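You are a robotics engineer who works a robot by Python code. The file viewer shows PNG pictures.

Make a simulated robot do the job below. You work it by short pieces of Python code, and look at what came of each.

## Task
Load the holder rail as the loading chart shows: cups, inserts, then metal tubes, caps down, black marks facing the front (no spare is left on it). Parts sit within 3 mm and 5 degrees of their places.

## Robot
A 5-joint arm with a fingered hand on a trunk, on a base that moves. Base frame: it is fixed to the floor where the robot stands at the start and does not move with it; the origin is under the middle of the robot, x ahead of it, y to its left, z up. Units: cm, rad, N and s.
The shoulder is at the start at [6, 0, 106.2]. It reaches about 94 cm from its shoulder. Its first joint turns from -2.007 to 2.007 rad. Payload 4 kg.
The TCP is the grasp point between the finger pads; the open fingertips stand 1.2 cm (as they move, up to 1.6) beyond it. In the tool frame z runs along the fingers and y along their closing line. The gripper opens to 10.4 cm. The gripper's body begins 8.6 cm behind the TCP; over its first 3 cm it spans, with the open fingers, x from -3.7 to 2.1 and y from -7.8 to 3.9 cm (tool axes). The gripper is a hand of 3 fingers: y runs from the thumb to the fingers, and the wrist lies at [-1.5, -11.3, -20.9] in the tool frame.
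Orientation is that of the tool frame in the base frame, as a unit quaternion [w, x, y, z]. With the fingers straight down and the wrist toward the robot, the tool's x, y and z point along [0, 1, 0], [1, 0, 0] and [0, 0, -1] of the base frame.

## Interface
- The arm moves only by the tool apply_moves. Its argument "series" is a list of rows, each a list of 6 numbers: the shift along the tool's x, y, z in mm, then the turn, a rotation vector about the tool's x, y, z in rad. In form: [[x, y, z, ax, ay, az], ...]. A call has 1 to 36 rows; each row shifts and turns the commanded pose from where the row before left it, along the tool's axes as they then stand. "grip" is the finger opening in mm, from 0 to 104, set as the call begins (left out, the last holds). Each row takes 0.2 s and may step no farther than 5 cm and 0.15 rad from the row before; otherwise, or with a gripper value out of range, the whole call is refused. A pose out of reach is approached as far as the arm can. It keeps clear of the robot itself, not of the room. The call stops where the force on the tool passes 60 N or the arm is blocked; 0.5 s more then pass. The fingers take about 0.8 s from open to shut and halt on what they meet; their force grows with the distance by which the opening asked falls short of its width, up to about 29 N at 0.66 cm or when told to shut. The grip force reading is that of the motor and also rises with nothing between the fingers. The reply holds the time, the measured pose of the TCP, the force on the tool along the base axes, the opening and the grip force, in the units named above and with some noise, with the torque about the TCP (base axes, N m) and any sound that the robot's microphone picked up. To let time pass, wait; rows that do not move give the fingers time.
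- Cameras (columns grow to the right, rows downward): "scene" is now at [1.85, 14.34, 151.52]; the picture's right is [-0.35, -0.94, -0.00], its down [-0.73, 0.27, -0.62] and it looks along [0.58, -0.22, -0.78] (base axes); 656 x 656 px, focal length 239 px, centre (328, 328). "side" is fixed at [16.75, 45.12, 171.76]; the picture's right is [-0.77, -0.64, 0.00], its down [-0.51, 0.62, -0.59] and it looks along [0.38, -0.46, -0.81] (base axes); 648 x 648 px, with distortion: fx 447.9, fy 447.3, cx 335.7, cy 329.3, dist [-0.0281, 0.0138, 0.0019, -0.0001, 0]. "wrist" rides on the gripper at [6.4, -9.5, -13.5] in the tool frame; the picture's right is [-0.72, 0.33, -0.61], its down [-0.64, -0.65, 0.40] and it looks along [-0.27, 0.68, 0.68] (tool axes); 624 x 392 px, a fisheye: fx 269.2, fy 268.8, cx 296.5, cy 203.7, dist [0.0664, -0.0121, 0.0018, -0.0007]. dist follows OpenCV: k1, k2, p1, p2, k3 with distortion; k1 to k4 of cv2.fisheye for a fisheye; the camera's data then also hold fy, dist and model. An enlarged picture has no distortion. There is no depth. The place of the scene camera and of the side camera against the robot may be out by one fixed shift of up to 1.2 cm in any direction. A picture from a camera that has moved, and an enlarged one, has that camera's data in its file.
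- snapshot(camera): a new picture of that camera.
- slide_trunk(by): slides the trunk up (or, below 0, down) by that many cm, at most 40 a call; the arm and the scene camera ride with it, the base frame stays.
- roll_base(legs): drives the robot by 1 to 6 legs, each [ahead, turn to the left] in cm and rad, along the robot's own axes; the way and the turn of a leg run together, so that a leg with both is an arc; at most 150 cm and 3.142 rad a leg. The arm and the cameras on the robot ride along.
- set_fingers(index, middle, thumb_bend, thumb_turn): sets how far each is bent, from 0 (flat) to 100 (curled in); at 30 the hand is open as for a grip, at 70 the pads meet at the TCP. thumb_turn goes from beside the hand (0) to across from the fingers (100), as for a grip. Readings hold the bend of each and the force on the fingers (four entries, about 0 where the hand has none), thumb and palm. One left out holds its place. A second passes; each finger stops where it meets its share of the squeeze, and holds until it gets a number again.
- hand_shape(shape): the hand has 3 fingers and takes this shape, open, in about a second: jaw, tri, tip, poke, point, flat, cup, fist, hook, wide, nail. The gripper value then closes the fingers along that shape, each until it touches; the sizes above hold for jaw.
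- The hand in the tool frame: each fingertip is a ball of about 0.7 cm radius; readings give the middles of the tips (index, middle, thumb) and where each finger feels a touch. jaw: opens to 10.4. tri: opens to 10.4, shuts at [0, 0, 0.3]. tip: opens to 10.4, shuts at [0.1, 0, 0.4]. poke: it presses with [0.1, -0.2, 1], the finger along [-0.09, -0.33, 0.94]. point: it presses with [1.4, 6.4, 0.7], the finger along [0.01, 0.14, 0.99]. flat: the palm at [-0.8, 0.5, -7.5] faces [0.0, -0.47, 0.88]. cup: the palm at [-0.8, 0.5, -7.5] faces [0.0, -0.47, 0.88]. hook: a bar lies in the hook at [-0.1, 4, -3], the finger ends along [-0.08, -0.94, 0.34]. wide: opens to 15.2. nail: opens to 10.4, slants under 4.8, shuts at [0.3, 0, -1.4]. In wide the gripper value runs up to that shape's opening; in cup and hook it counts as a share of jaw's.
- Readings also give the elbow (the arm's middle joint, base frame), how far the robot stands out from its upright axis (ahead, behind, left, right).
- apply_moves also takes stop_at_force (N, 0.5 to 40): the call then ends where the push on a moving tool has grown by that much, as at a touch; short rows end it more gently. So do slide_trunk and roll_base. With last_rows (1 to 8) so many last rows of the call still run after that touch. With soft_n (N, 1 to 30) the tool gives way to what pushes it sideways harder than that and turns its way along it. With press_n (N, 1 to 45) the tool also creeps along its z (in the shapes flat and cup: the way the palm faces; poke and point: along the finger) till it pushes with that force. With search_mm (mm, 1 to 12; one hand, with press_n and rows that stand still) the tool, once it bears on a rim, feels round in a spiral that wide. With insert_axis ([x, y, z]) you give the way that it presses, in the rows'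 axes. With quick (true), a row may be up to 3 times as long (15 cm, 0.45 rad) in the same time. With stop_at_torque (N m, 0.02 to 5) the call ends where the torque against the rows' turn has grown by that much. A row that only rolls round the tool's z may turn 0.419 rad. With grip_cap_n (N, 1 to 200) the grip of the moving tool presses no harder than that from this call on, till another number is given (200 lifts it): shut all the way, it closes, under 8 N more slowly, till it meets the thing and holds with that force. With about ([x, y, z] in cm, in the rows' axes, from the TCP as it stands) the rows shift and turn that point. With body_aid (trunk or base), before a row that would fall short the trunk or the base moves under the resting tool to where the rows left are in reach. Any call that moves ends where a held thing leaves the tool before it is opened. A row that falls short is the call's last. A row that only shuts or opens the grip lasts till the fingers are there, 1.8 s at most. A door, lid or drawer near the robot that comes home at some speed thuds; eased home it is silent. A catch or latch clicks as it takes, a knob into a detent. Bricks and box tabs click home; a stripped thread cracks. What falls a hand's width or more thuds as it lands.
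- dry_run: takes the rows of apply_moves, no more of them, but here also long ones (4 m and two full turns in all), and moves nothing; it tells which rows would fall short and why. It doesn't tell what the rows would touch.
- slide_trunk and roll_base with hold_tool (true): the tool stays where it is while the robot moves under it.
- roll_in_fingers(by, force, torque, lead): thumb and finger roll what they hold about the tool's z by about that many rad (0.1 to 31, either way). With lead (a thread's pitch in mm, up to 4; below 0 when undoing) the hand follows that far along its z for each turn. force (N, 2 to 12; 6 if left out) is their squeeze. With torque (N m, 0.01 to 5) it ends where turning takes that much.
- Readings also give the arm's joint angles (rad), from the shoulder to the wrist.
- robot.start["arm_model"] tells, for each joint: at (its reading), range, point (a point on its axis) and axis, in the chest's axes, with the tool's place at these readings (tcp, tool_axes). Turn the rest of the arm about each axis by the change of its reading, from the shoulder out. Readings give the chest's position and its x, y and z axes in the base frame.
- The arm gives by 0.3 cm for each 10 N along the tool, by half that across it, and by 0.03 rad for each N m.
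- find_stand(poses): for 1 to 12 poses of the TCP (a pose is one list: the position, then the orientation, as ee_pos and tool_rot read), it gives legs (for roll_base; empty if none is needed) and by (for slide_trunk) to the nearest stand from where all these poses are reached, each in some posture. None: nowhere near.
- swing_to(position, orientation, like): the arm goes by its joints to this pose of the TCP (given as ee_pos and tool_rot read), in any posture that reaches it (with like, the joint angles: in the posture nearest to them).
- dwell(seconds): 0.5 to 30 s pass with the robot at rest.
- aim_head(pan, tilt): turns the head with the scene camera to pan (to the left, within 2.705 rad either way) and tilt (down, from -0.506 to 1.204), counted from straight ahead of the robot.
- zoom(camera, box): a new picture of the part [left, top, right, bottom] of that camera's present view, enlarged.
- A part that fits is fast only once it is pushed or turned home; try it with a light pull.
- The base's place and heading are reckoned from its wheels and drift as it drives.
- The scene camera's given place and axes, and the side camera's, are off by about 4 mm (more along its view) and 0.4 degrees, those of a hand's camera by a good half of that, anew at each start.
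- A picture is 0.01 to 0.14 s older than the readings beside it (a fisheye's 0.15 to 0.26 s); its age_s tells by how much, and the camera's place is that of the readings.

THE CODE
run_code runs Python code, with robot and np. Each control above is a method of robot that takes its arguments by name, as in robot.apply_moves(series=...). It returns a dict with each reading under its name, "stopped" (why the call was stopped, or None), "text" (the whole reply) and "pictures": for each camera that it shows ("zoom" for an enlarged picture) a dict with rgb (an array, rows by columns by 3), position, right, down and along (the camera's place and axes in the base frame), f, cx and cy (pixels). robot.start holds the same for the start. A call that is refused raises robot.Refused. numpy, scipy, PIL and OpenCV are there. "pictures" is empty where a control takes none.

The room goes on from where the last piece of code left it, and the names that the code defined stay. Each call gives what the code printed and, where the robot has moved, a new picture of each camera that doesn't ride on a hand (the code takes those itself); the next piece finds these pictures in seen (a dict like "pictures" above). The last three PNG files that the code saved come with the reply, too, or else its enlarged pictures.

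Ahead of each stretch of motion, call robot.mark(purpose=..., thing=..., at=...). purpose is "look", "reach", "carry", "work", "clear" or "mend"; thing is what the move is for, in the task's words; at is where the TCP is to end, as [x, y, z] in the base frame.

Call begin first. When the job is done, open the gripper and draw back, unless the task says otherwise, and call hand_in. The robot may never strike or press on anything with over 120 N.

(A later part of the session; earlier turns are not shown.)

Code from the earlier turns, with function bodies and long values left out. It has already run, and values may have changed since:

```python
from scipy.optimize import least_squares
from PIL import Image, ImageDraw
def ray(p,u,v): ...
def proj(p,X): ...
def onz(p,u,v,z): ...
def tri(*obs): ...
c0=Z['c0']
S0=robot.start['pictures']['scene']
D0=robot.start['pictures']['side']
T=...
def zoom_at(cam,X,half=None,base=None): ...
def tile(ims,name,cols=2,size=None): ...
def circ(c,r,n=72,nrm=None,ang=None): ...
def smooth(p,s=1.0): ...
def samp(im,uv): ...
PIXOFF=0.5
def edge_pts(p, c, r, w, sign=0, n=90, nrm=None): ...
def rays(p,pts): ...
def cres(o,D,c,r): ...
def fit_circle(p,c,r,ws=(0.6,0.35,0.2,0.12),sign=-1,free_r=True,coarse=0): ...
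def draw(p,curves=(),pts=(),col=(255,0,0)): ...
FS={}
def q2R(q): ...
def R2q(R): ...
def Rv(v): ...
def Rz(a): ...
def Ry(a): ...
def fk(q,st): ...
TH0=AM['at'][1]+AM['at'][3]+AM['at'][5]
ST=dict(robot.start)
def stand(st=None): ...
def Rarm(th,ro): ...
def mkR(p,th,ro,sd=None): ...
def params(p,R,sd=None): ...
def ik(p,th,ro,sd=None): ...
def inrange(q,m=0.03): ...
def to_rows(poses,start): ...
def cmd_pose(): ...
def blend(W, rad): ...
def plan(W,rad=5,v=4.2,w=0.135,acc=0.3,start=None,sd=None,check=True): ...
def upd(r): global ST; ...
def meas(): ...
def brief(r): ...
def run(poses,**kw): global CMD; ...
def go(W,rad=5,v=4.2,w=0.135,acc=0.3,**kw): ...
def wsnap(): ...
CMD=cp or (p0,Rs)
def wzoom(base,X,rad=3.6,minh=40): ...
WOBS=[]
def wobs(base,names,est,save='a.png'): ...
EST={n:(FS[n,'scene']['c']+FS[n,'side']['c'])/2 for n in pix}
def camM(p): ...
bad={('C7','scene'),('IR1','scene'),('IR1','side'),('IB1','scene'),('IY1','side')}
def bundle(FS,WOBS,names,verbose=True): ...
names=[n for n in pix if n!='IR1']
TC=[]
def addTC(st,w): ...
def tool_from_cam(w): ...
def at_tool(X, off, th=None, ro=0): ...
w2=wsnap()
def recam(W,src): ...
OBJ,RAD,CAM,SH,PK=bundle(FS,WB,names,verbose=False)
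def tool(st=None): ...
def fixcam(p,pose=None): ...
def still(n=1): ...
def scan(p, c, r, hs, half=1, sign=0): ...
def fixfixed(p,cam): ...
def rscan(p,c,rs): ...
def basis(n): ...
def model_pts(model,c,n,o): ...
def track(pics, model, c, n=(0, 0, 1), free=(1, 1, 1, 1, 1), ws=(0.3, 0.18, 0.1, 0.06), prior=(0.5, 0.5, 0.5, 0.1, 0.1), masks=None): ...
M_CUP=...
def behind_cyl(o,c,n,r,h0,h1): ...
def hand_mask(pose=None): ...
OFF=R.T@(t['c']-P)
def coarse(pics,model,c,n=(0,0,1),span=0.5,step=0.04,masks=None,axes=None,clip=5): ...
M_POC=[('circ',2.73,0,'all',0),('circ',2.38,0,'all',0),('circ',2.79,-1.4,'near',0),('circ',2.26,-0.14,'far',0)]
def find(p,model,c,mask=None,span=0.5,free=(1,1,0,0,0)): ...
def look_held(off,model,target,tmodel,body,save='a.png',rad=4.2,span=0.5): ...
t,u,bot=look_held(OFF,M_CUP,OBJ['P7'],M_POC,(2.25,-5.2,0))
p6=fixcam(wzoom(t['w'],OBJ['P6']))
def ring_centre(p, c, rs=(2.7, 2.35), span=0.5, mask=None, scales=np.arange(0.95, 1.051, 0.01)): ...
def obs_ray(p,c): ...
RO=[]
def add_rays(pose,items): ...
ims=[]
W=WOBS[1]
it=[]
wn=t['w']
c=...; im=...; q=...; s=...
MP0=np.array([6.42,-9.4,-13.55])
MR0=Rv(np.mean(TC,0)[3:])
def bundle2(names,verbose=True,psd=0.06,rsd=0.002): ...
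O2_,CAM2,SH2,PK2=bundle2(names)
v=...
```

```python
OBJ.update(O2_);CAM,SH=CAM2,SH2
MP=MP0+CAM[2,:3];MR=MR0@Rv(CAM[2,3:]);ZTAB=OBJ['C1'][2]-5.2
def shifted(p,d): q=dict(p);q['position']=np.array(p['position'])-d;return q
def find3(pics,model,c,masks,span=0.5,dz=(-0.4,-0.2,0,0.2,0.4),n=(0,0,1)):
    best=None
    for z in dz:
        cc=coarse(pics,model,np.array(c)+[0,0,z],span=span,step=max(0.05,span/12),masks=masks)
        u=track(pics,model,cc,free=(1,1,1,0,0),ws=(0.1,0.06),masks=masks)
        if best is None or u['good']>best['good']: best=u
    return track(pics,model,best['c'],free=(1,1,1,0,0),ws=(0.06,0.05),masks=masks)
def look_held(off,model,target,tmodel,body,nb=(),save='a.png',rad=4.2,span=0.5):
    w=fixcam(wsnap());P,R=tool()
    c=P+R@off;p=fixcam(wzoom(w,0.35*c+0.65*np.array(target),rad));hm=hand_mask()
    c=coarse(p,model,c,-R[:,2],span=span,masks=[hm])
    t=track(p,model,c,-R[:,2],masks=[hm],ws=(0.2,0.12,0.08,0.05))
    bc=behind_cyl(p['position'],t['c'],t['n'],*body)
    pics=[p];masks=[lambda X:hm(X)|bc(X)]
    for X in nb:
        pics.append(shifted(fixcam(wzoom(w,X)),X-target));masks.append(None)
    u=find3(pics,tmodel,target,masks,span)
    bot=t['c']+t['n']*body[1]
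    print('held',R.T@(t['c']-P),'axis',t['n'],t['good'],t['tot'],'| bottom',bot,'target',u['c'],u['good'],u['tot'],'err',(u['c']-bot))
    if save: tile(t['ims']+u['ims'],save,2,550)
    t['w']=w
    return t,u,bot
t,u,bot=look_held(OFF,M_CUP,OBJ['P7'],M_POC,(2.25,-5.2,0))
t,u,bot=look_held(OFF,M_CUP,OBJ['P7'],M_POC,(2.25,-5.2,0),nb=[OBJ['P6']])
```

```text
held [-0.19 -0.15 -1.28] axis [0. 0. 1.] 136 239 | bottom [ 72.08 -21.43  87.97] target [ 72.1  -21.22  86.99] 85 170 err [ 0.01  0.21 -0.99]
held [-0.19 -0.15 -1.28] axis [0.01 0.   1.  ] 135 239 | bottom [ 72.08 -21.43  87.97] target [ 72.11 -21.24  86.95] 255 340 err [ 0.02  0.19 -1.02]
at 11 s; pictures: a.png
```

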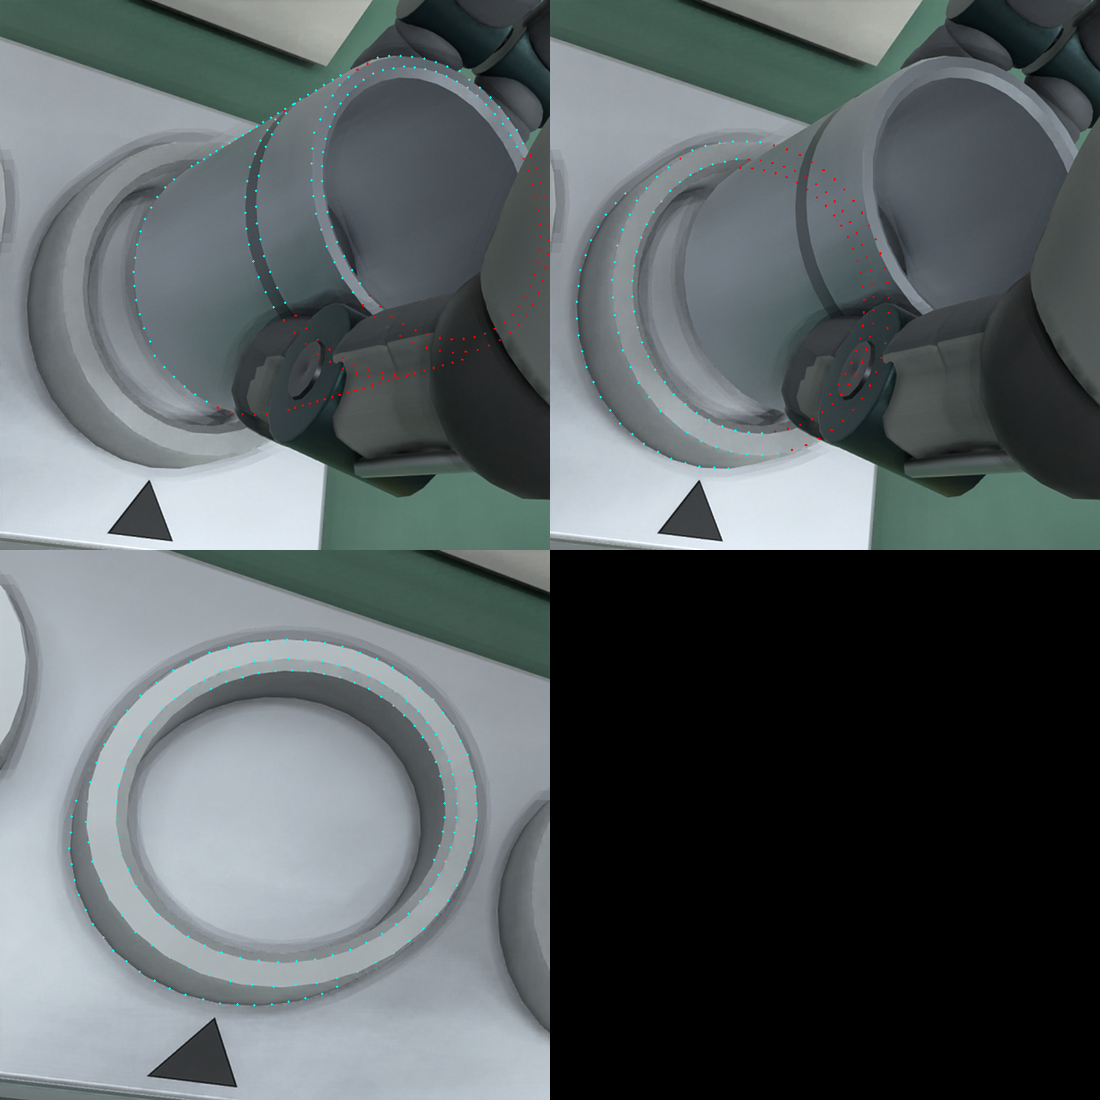

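```python
def lower(err,depth,over=0.3,F=6,step=0.5,first=0.5,**kw):
    p,R=CMD;th,ro,_=params(p,R);tot=-err[2]+depth+over;z0=tool()[0][2]
    n=int(np.ceil((tot-first)/step));P=[p+[err[0],err[1],-d] for d in np.linspace(first,tot,n+1)]
    r=run([(x,mkR(x,th,ro)) for x in P],stop_at_force=F,**kw)
    print('went down',round(z0-tool()[0][2],2),'of',round(tot-over,2));return r
r=lower(u['c']-bot,1.4)
print(r['text']);print(CMD[0],tool()[0])
```

```text
t 12.7 stop stopped in row 6: the force on the tool changed by as much as was asked; the commanded pose now lies on the row's line, as far along as the tool got p [72.37, -21.08, 89.74] F [0.0, -0.3, 2.1] T [0.02, -0.02, 0.02] w 3.25 gf 14.6
went down 2.19 of 2.42
clock: 12.7
ee_pos: [72.37, -21.08, 89.74]
tool_rot: [-0.001, 0.814, 0.581, -0.002]
contact_force: [0.0, -0.3, 2.1]
ft_torque: [0.02, -0.02, 0.02]
grip_width: 3.25
grip_force: 14.6
shape: jaw
bend: [59.0, 59.0, 55.0, 100.0]
finger forces: [10.3, 5.1, 0.0, 0.0, 15.2, 0.0]
fingertips: [[0.7, 2.11, 0.35], [-1.19, 2.1, 0.41], [0.04, -3.04, 0.31]]
touch: [[0.47, 1.83, 0.35], [-1.0, 1.54, 0.42], [0.09, -2.49, 0.3]]
joint angles: [0.33, 0.791, 0.0, 1.372, 0.0, 0.337, 0.0]
elbow: [31.15, -8.78, 127.56]
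joints allow a turn about the tool's z of: [0.0, 0.0]
trunk travel left (down, up): [-57.5, 41.5]
robot x, y, heading: [0.2, -0.11, -0.004]
stands out: [77.8, 28.6, 32.6, 32.6]
chest position: [-0.0, -0.03, 106.17]
chest axes: [[1.0, 0.0, 0.0], [0.0, 1.0, 0.0], [0.0, 0.0, 1.0]]
head pan, tilt: [-0.356, 0.899]
stopped in row 6: the force on the tool changed by as much as was asked; the commanded pose now lies on the row's line, as far along as the tool got
[ 72.3  -21.18  89.74] [ 72.26 -21.13  89.71]
at 13 s; pictures: scene, side
```

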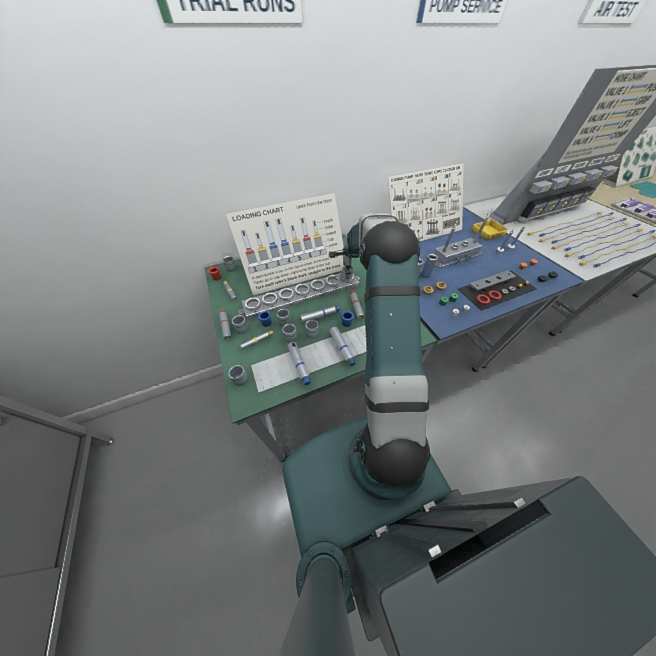

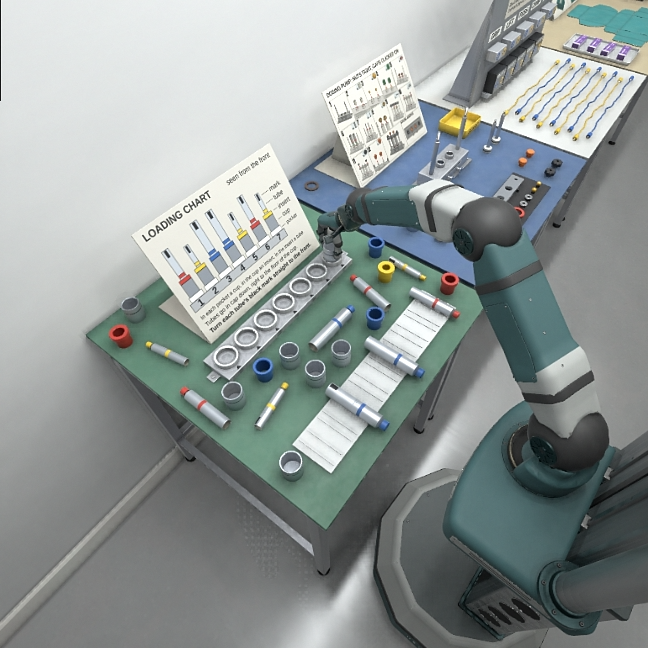

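```python
def rectify(p,c,t,L=8.5,Wd=2.5,px=50):
    t=np.array(t,float)/np.linalg.norm(t);v=np.array(c)-p['position'];b=np.cross(v,t);b/=np.linalg.norm(b)
    U,V=np.meshgrid(np.arange(-L,L,1/px),np.arange(-Wd,Wd,1/px))
    X=np.array(c)+U[...,None]*t+V[...,None]*b
    im=samp(p['rgb'].astype(float),proj(p,X.reshape(-1,3)).reshape(*U.shape,2)-PIXOFF).astype(np.uint8)
    im=Image.fromarray(im);d=ImageDraw.Draw(im)
    for k in range(-int(L),int(L)+1): d.line([(k+L)*px,0,(k+L)*px,10],fill=(255,255,0));d.text(((k+L)*px+2,10),str(k),fill=(255,255,0))
    for k in np.arange(-2,2.1,0.5): d.line([0,(k+Wd)*px,10,(k+Wd)*px],fill=(255,255,0))
    return np.array(im)
c0f=fixfixed(c0,'scene');TR={'Y':0.95,'R':1.25,'B':1.5};TUB={};TP={};ims=[]
for n,(a,b) in T.items():
    z=ZTAB+TR[n[0]]+(0.15 if n in('B2','B3','R3') else 0)
    A=onz(c0f,*a,z);B=onz(c0f,*b,z);d=(A-B)/np.linalg.norm(A-B);TUB[n]=dict(c=(A+B)/2,t=d)
    TP[n]=[fixfixed(zoom_at('side',(A+B)/2+[0.4,0.6,0],45,D0),'side'),fixfixed(zoom_at('scene',(A+B)/2+[0.4,0.6,0],34,S0),'scene')]
    ims+=[rectify(q,TUB[n]['c'],d,px=45) for q in TP[n]]
tile(ims,'a.png',2)
```

```text
at 13 s; pictures: none, as the robot has not moved
```

View /workdir/runs/start0/a.png

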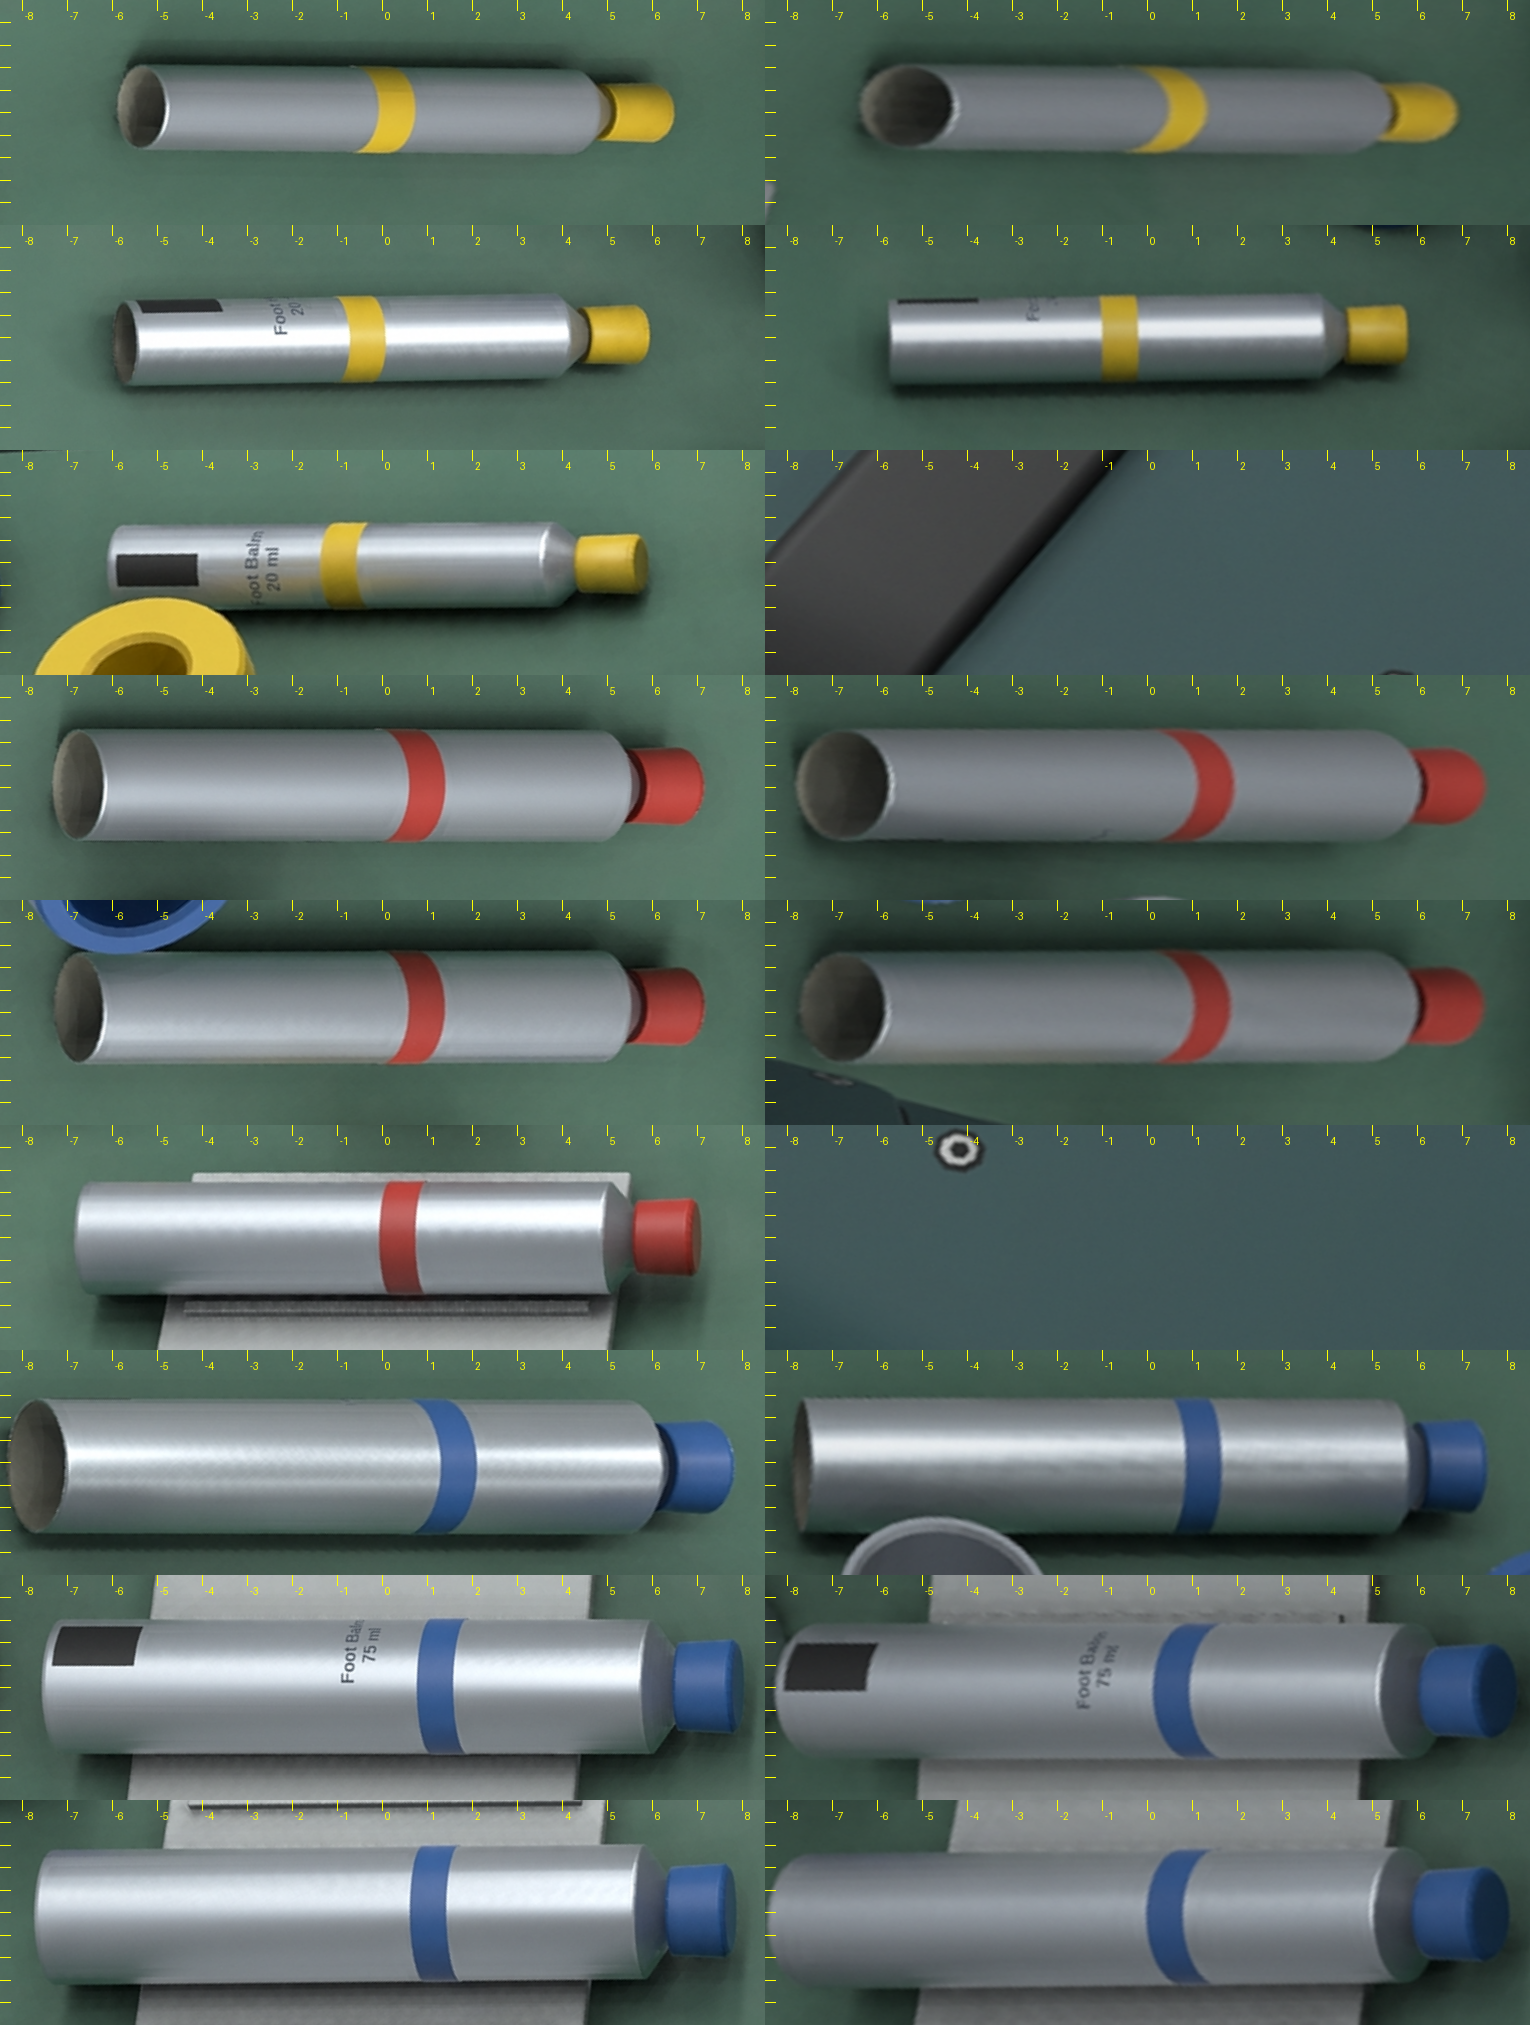

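```python
TL={'Y':11.5,'R':13.5,'B':15.0};TCAP={'Y':0.64,'R':0.85,'B':1.02}
def m_tube(k):
    # origin at the open end, axis from cap to open end
    R,L=TR[k],TL[k]
    return [('sil',R,-L+2.0,-0.2),('circ',R,0,'near',0),('circ',R,-L+6.0,'near',0),('circ',R,-L+6.8,'near',0),('sil',TCAP[k]-0.01,-L+0.25,-L+1.0)]
ims=[]
for n in T:
    k=n[0];pics=TP[n] if n not in('Y3','R3') else [TP[n][0],c0f]
    c=TUB[n]['c']-TUB[n]['t']*TL[k]/2
    u=track(pics,m_tube(k),c,-TUB[n]['t'],ws=(0.4,0.25,0.15,0.08,0.06))
    TUB[n].update(end=u['c'],t=-u['n'],c=u['c']-u['n']*TL[k]/2)
    print(n,'open end',u['c'],'mid',TUB[n]['c'],'dir',np.degrees(np.arctan2(-u['n'][1],-u['n'][0])).round(1),'rise',u['n'][2].round(3),u['good'],u['tot'],'bottom',round(TUB[n]['c'][2]-TR[k],2))
print(ZTAB)
```

```text
Y1 open end [77.13 24.38 84.84] mid [82.72 25.71 84.89] dir 13.4 rise -0.009 347 350 bottom 83.94
Y2 open end [53.24 25.17 84.89] mid [54.51 19.56 84.88] dir -77.2 rise 0.002 346 350 bottom 83.93
Y3 open end [ 60.8  -32.59  84.54] mid [ 55.06 -32.45  84.63] dir 178.6 rise -0.016 337 350 bottom 83.68
R1 open end [58.47 28.93 85.14] mid [65.21 29.24 85.17] dir 2.7 rise -0.004 384 390 bottom 83.92
R2 open end [ 51.05 -17.78  85.1 ] mid [ 57.69 -19.04  85.13] dir -10.7 rise -0.005 385 390 bottom 83.88
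R3 open end [ 49.52 -26.04  85.38] mid [ 42.78 -26.29  85.47] dir -177.9 rise -0.014 389 390 bottom 84.22
B1 open end [57.35  3.08 85.4 ] mid [57.56 -4.42 85.39] dir -88.5 rise 0.001 416 422 bottom 83.89
B2 open end [47.36  9.18 85.83] mid [39.87  8.82 85.87] dir -177.3 rise -0.006 413 422 bottom 84.37
B3 open end [48.54 -6.03 85.81] mid [41.05 -6.37 85.87] dir -177.4 rise -0.008 414 422 bottom 84.37
83.92190812320699
at 13 s; pictures: none, as the robot has not moved
```

```python
def mk(purpose,thing,at): robot.mark(purpose=purpose,thing=thing,at=[round(float(x),1) for x in at])
def release(thing,grip=58):
    mk('clear',thing,CMD[0]+[0,0,3]);return run(still(1),grip=grip)
GOFF=np.array([-0.2,-0.25,0])
def pick_round(X,thing,depth,zs=95.0,grip=None,cap=15,via=()):
    g=at_tool([X[0],X[1],X[2]-depth],GOFF);mk('reach',thing,g)
    kw={} if grip is None else dict(grip=grip)
    W=([[*CMD[0][:2],zs]] if CMD[0][2]<zs-0.5 else [])+list(via)+[[*g[:2],zs],g]
    r=go(W,rad=[(2.2,5)]*(CMD[0][2]<zs-0.5)+[6]*len(via)+[(6,3.5)],**kw)
    if r['stopped'] or np.linalg.norm(r['contact_force'])>4: raise Exception('touched')
    r=run(still(1),grip=0,grip_cap_n=cap);print(r['fingertips'],r['finger forces'])
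    tp=np.array(r['fingertips']);return r
def carry_round(X,thing,z,off,zs=95.0,via=()):
    g=at_tool([X[0],X[1],z],[off[0],off[1],0]);mk('carry',thing,g-[0,0,2])
    return go([[*CMD[0][:2],zs]]+list(via)+[[*g[:2],zs],g],rad=[(2.2,4)]+[6]*len(via)+[(5,2.2)])
POC={7:dict(p=tool()[0].copy(),R=tool()[1].copy(),off=tool()[1].T@(t['c']-np.array([72.3033,-21.289,91.8958])))}
release('cup in pocket 7')
pick_round(OBJ['C5'],'cup',1.1)
carry_round(OBJ['P6'],'cup to pocket 6',92.0,[-0.2,-0.15])
t,u,bot=look_held(np.array([-0.2,-0.15,-1.1]),M_CUP,OBJ['P6'],M_POC,(2.25,-5.2,0),nb=[OBJ['P5']])
```

```text
t 14.0 stop None p [72.36, -21.08, 89.69] F [-0.6, -0.4, 0.1] T [-0.01, 0.01, 0.01] w 5.91 gf 0.0
Traceback (most recent call last):
  File "code28", line 19, in <module>
    pick_round(OBJ['C5'],'cup',1.1)
    ~~~~~~~~~~^^^^^^^^^^^^^^^^^^^^^
  File "code28", line 10, in pick_round
    r=go(W,rad=[(2.2,5)]*(CMD[0][2]<zs-0.5)+[6]*len(via)+[(6,3.5)],**kw)
               ~~~~~~~~~^^~~~~~~~~~~~~~~~~~
TypeError: can't multiply sequence by non-int of type 'numpy.bool'
at 14 s; pictures: scene, side
```

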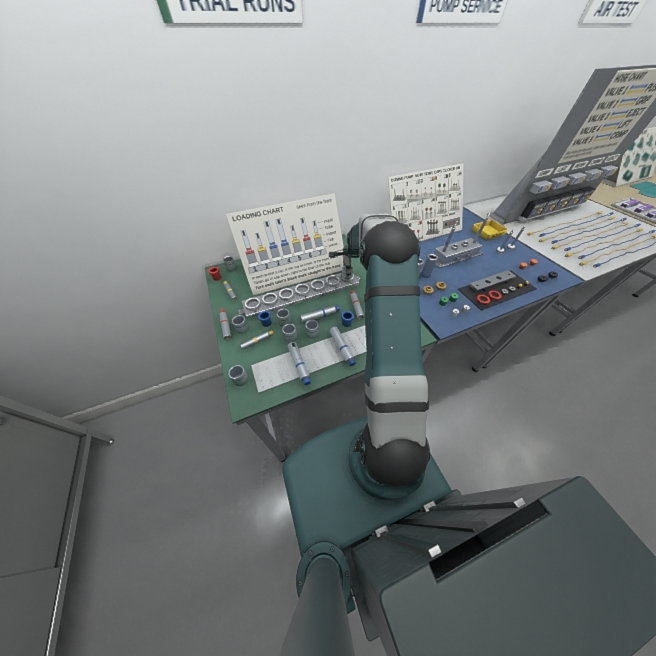

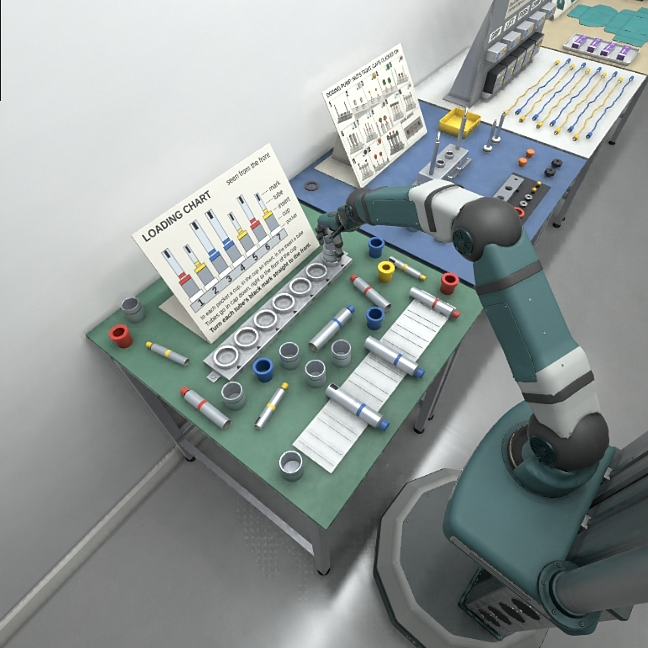

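```python
def pick_round(X,thing,depth,zs=95.0,grip=None,cap=15,via=()):
    g=at_tool([X[0],X[1],X[2]-depth],GOFF);mk('reach',thing,g)
    kw={} if grip is None else dict(grip=grip);up=int(CMD[0][2]<zs-0.5)
    W=[[*CMD[0][:2],zs]]*up+list(via)+[[*g[:2],zs],g]
    r=go(W,rad=[(2.2,5)]*up+[6]*len(via)+[(6,3.2)],**kw)
    if r['stopped'] or np.linalg.norm(r['contact_force'])>4: raise Exception('touched')
    r=run(still(1),grip=0,grip_cap_n=cap);print(r['fingertips'],r['finger forces'])
    return r
pick_round(OBJ['C5'],'cup',1.1)
carry_round(OBJ['P6'],'cup to pocket 6',92.0,[-0.2,-0.15])
t,u,bot=look_held(np.array([-0.2,-0.15,-1.1]),M_CUP,OBJ['P6'],M_POC,(2.25,-5.2,0),nb=[OBJ['P5']])
```

```text
t 17.1 stop None p [50.91, 1.13, 87.94] F [-0.2, -0.1, -0.6] T [-0.01, 0.01, 0.01] w 5.87 gf 0.0
t 18.6 stop None p [50.9, 1.12, 87.93] F [-0.2, -0.1, -0.1] T [0.03, -0.05, 0.02] w 3.57 gf 15.0
[[0.54, 2.4, 0.4], [-1.07, 2.37, 0.4], [0.1, -2.85, 0.25]] [9.3, 5.0, 0.1, 0.0, 14.1, 0.0]
t 21.3 stop None p [71.87, -14.56, 91.97] F [-0.5, 1.0, 0.0] T [-0.01, 0.02, 0.0] w 3.37 gf 15.1
held [-0.13  0.03 -1.29] axis [0.01 0.02 1.  ] 136 239 | bottom [ 71.88 -14.79  88.09] target [ 71.73 -14.75  87.23] 250 340 err [-0.15  0.04 -0.86]
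at 21 s; pictures: scene, side, a.png
```

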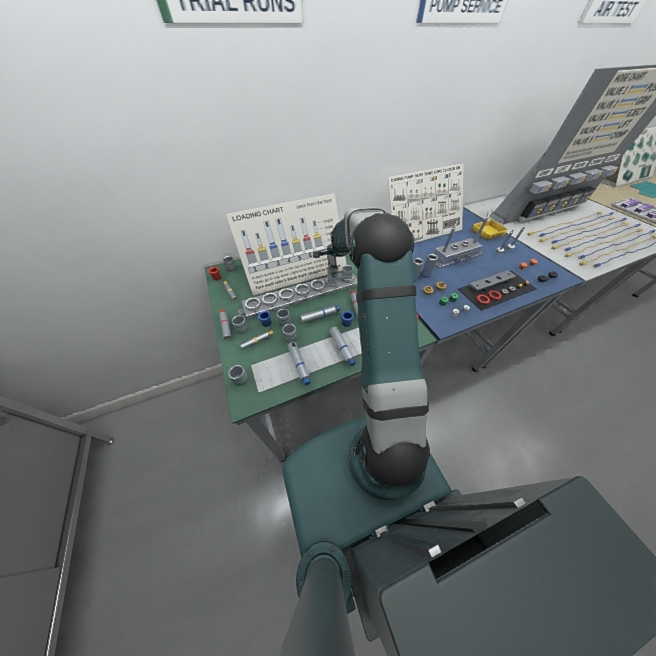

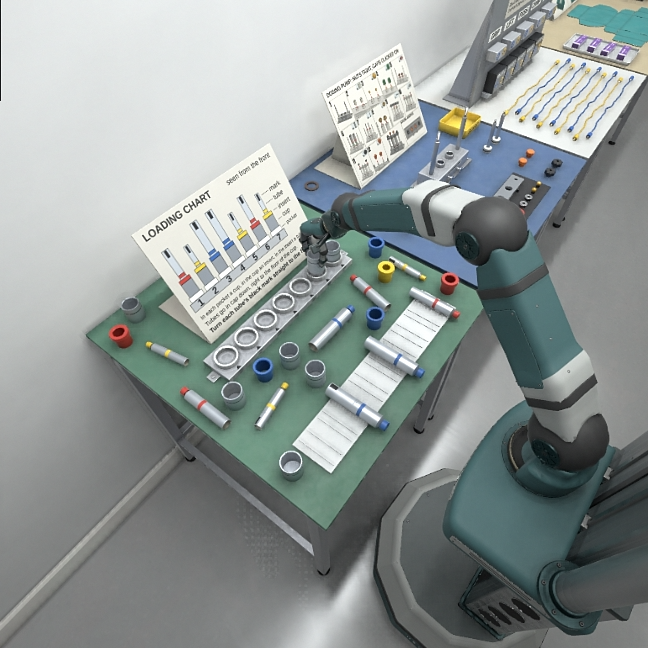

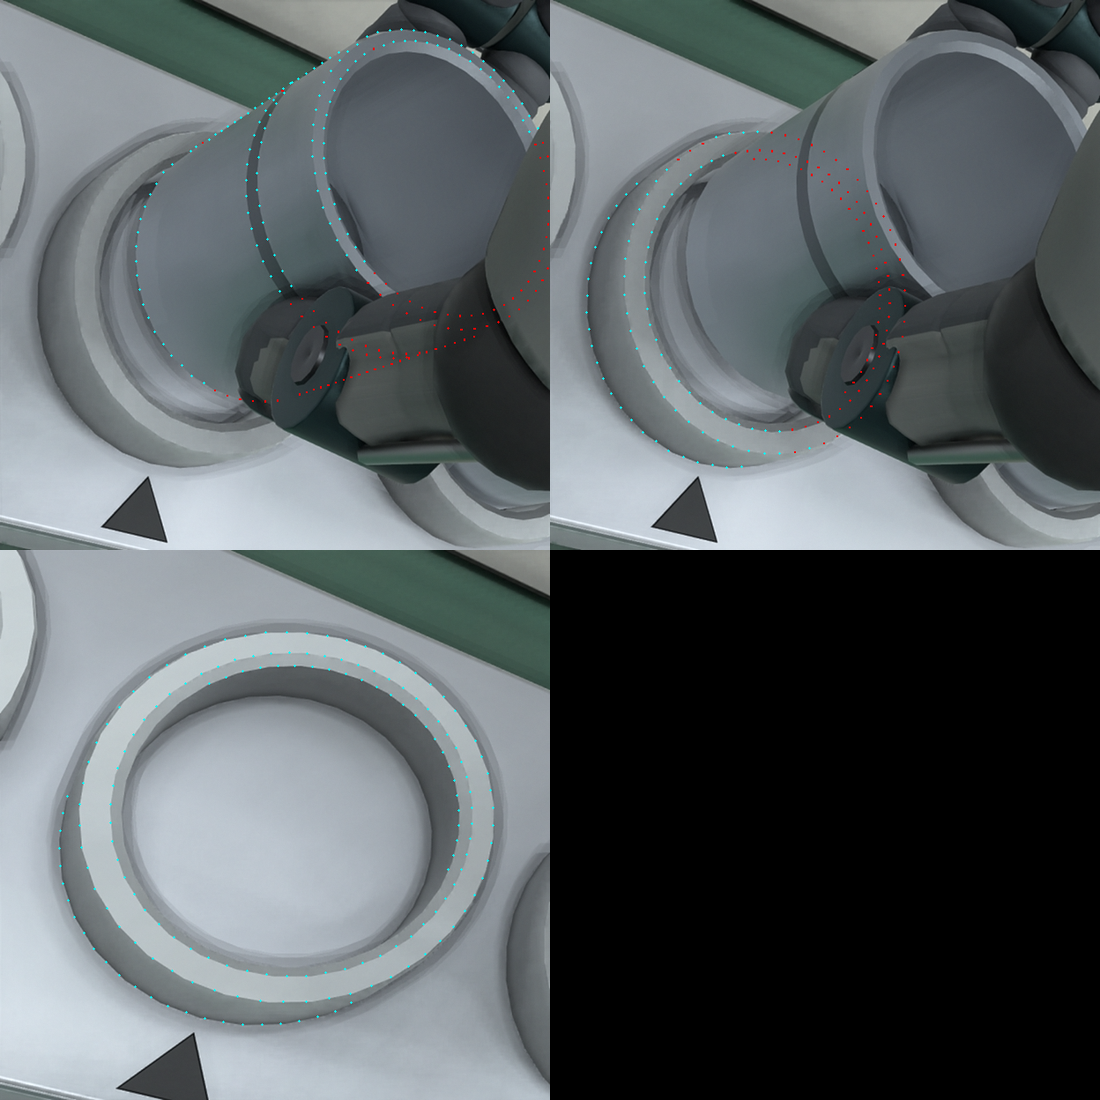

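```python
def seat(t,u,bot,depth,k=None,tol=0.45,**kw):
    e=u['c']-bot
    if np.hypot(*e[:2])>0.6 or t['good']<0.4*t['tot'] or u['good']<0.35*u['tot']: raise Exception('check the fit')
    z0=tool()[0][2];r=lower(e,depth,**kw);d=z0-tool()[0][2]
    if d<-e[2]+depth-tol: raise Exception('not down')
    if k: POC[k]=dict(u=u['c'].copy(),p=tool()[0])
    return r
def do_cup(c,k,grip_next=58):
    pick_round(OBJ[c],'cup',1.1)
    carry_round(OBJ['P%d'%k],'cup to pocket %d'%k,92.0,[-0.17,-0.05])
    return look_held(np.array([-0.17,-0.05,-1.25]),M_CUP,OBJ['P%d'%k],M_POC,(2.25,-5.2,0),nb=[OBJ['P%d'%(k-1)]])
seat(t,u,bot,1.4,6);release('cup in pocket 6',56)
t,u,bot=do_cup('C3',5)
```

```text
t 22.7 stop None p [71.82, -14.61, 89.86] F [-0.2, -1.0, 3.9] T [-0.03, -0.03, -0.01] w 3.37 gf 14.8
went down 2.32 of 2.26
t 24.3 stop None p [71.82, -14.59, 89.84] F [0.5, -0.8, 0.2] T [-0.02, -0.05, -0.01] w 5.56 gf 0.1
t 27.2 stop None p [59.34, 9.03, 88.06] F [0.2, -0.5, 0.2] T [-0.02, -0.01, 0.03] w 5.7 gf 0.0
t 28.5 stop None p [59.32, 9.02, 88.07] F [0.3, -0.6, -0.4] T [0.01, 0.01, 0.01] w 3.46 gf 10.5
[[0.61, 2.18, 0.37], [-1.18, 2.17, 0.4], [0.02, -2.99, 0.36]] [5.2, 1.2, 0.0, 0.0, 6.3, 0.1]
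t 30.0 stop stopped in row 6: the held thing left the tool; the commanded pose is now the measured one p [62.13, 5.49, 94.97] F [-0.2, -0.3, -0.4] T [0.02, -0.01, 0.02] w 0.95 gf 0.0
code21:16: RuntimeWarning: Mean of empty slice.
  S+=np.minimum(m,clip).mean(1).reshape(S.shape)
numpy/_core/_methods.py:136: RuntimeWarning: invalid value encountered in divide
  ret = um.true_divide(
held [-0.27 -0.41 -1.2 ] axis [0.01 0.01 1.  ] 2 239 | bottom [61.79  5.14 90.99] target [70.73 -8.59 86.97] 44 340 err [  8.94 -13.74  -4.02]
at 31 s; pictures: scene, side, a.png
```

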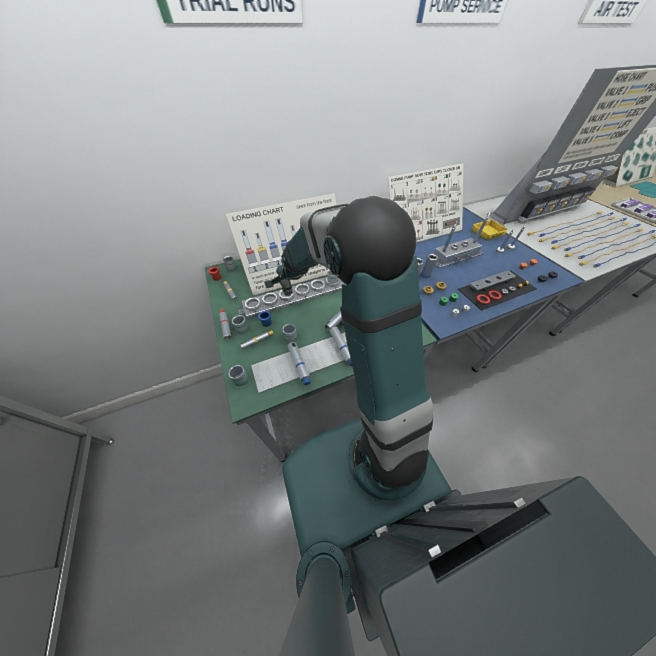

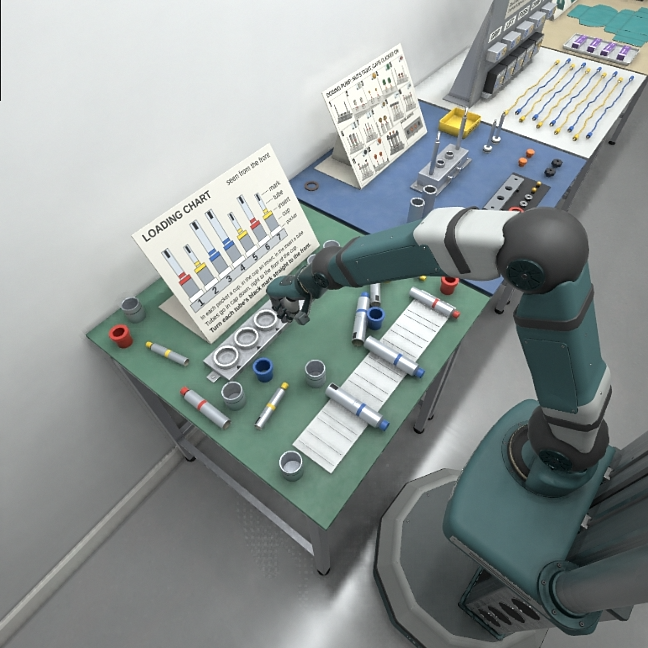

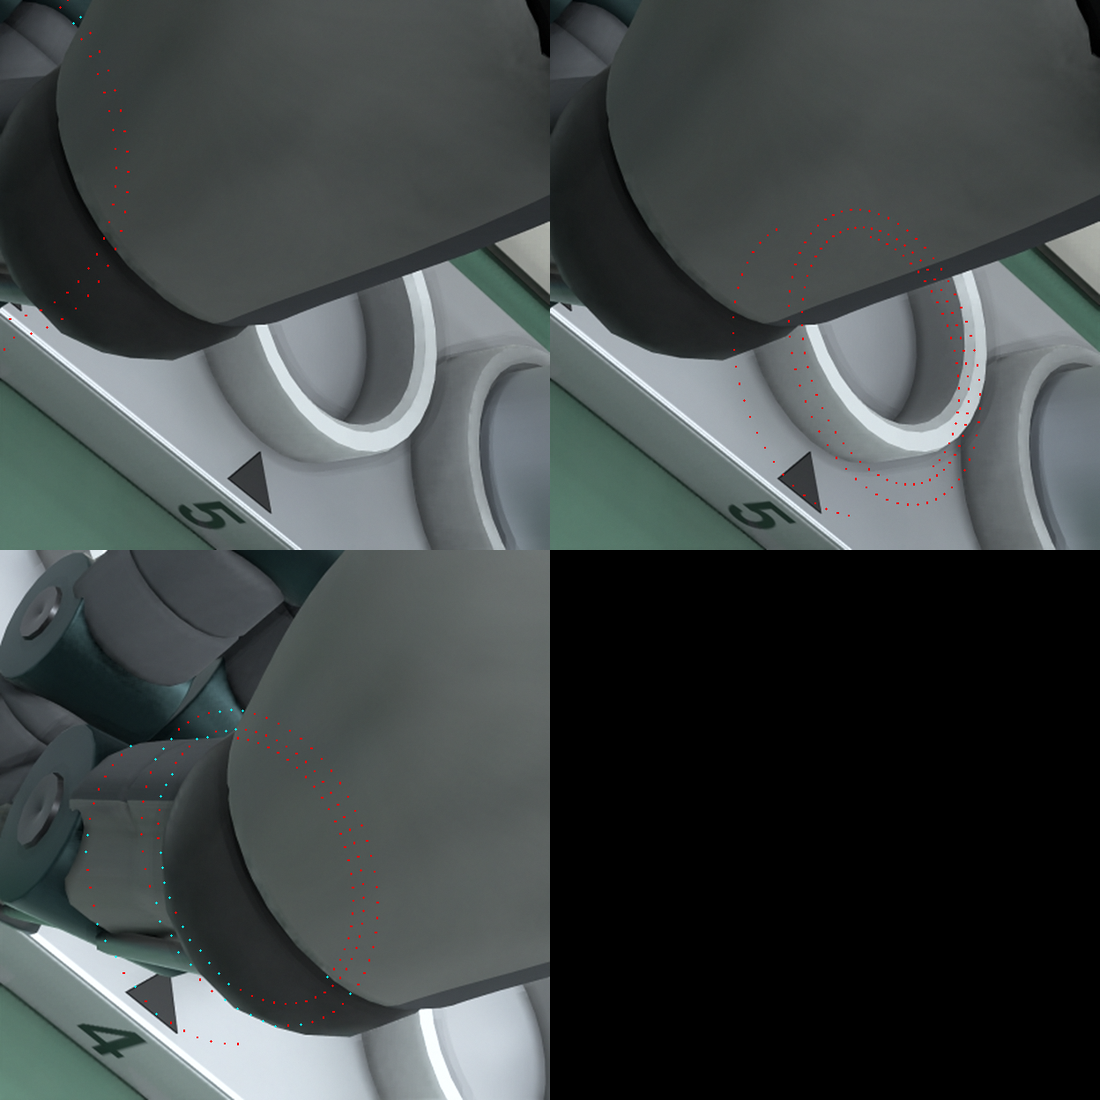

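```python
print(ST['text'])
w=fixcam(wsnap())
Image.fromarray(w['rgb']).resize((1248,784),Image.LANCZOS).save('w.png')
a=robot.zoom(camera='side',box=[270,200,490,420])['pictures']['zoom']
b=robot.zoom(camera='scene',box=[195,210,435,450])['pictures']['zoom']
tile([a,b],'a.png')
```

```text
clock: 30.0
ee_pos: [62.13, 5.49, 94.97]
tool_rot: [0.0, 0.682, 0.732, 0.0]
contact_force: [-0.2, -0.3, -0.4]
ft_torque: [0.02, -0.01, 0.02]
grip_width: 0.95
grip_force: 0.0
shape: jaw
bend: [68.0, 65.0, 65.0, 100.0]
finger forces: [0.0, 0.0, 0.1, 0.0, 0.1, 0.0]
fingertips: [[0.56, 1.0, 0.44], [-1.12, 1.27, 0.46], [0.0, -1.35, 0.27]]
joint angles: [-0.07, 0.377, 0.0, 1.909, 0.0, 0.211, 0.002]
elbow: [21.59, 1.25, 136.52]
joints allow a turn about the tool's z of: [0.0, 0.0]
trunk travel left (down, up): [-57.5, 41.5]
robot x, y, heading: [0.19, -0.11, -0.004]
stands out: [67.5, 28.6, 32.6, 32.6]
chest position: [-0.04, 0.01, 106.17]
chest axes: [[1.0, 0.0002, 0.0003], [-0.0002, 1.0, -0.0004], [-0.0003, 0.0004, 1.0]]
head pan, tilt: [-0.356, 0.899]
stopped in row 6: the held thing left the tool; the commanded pose is now the measured one
at 31 s; pictures: w.png, a.png
```

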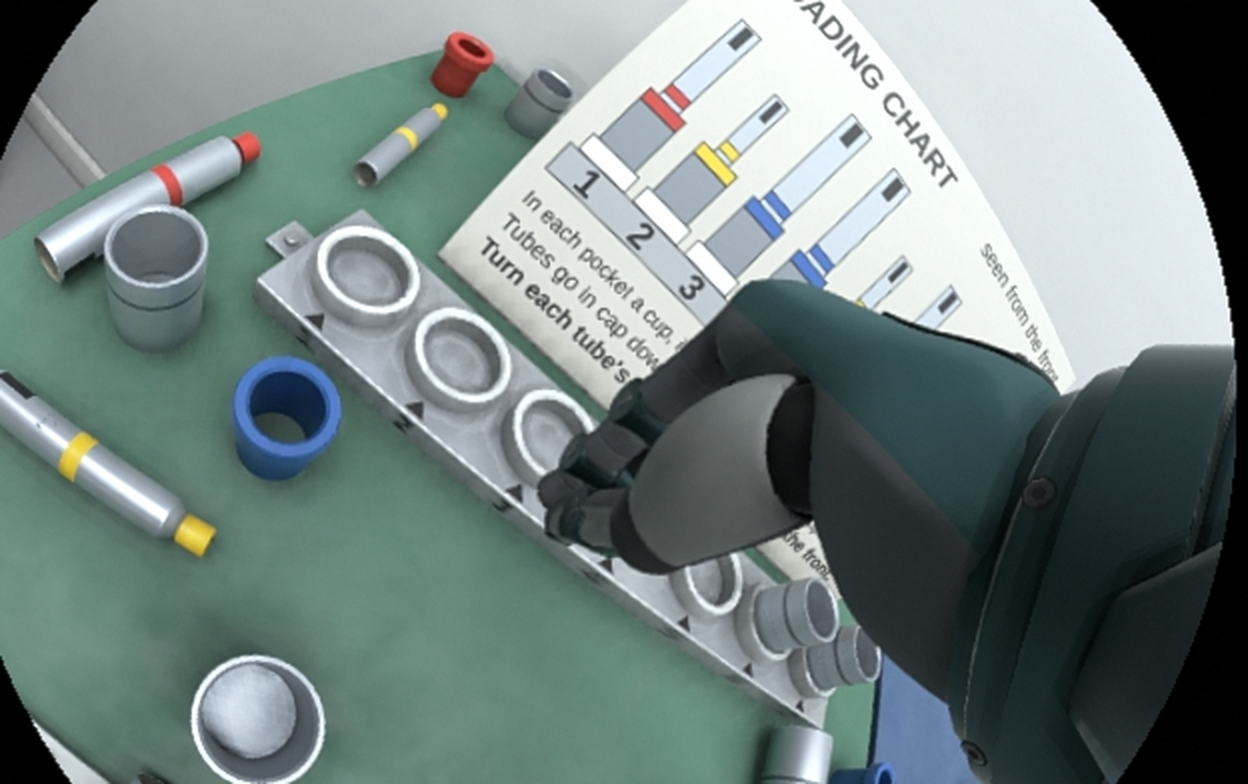

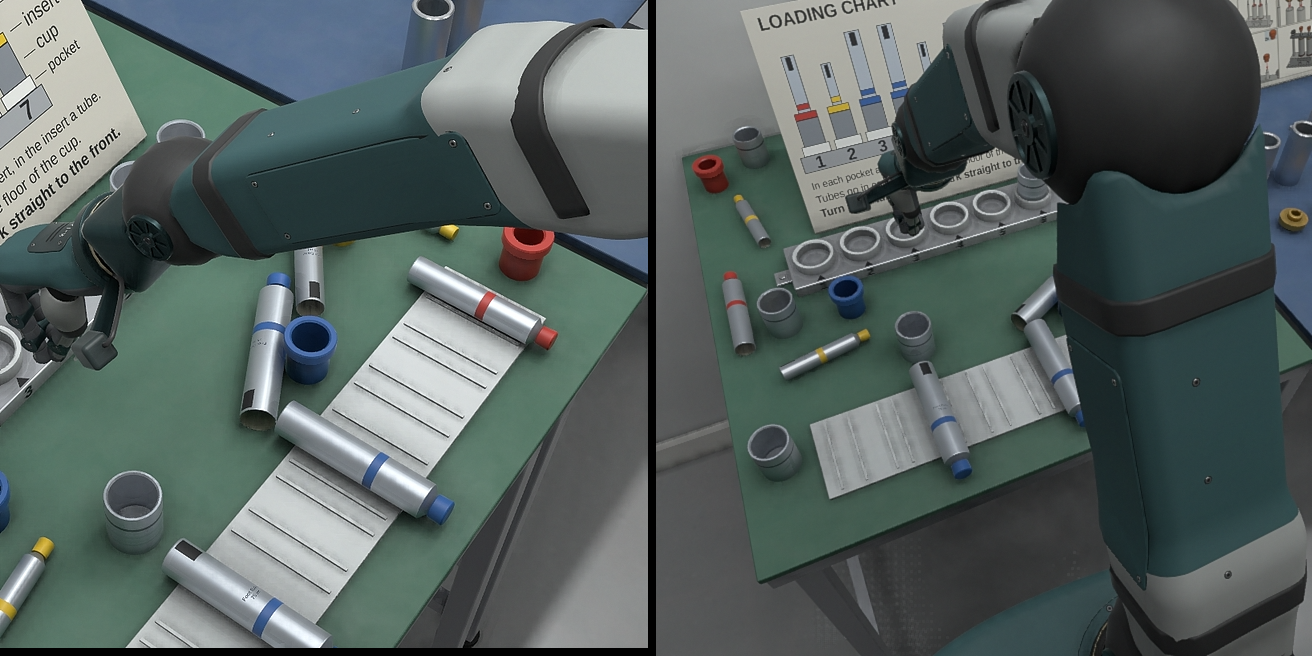

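```python
a=fixcam(robot.zoom(camera='wrist',box=[350,292,450,392])['pictures']['zoom'])
b=robot.zoom(camera='side',box=[335,250,445,360])['pictures']['zoom']
tile([a,b],'a.png')
print(onz(w,397,372,ZTAB+2.2),onz(w,397,372,ZTAB+4.4),onz(w,432,388,ZTAB+4.4))
```

```text
[ 65.6  -21.5   86.12] [ 64.3  -18.29  88.32] [ 65.45 -28.46  88.32]
at 31 s; pictures: a.png
```

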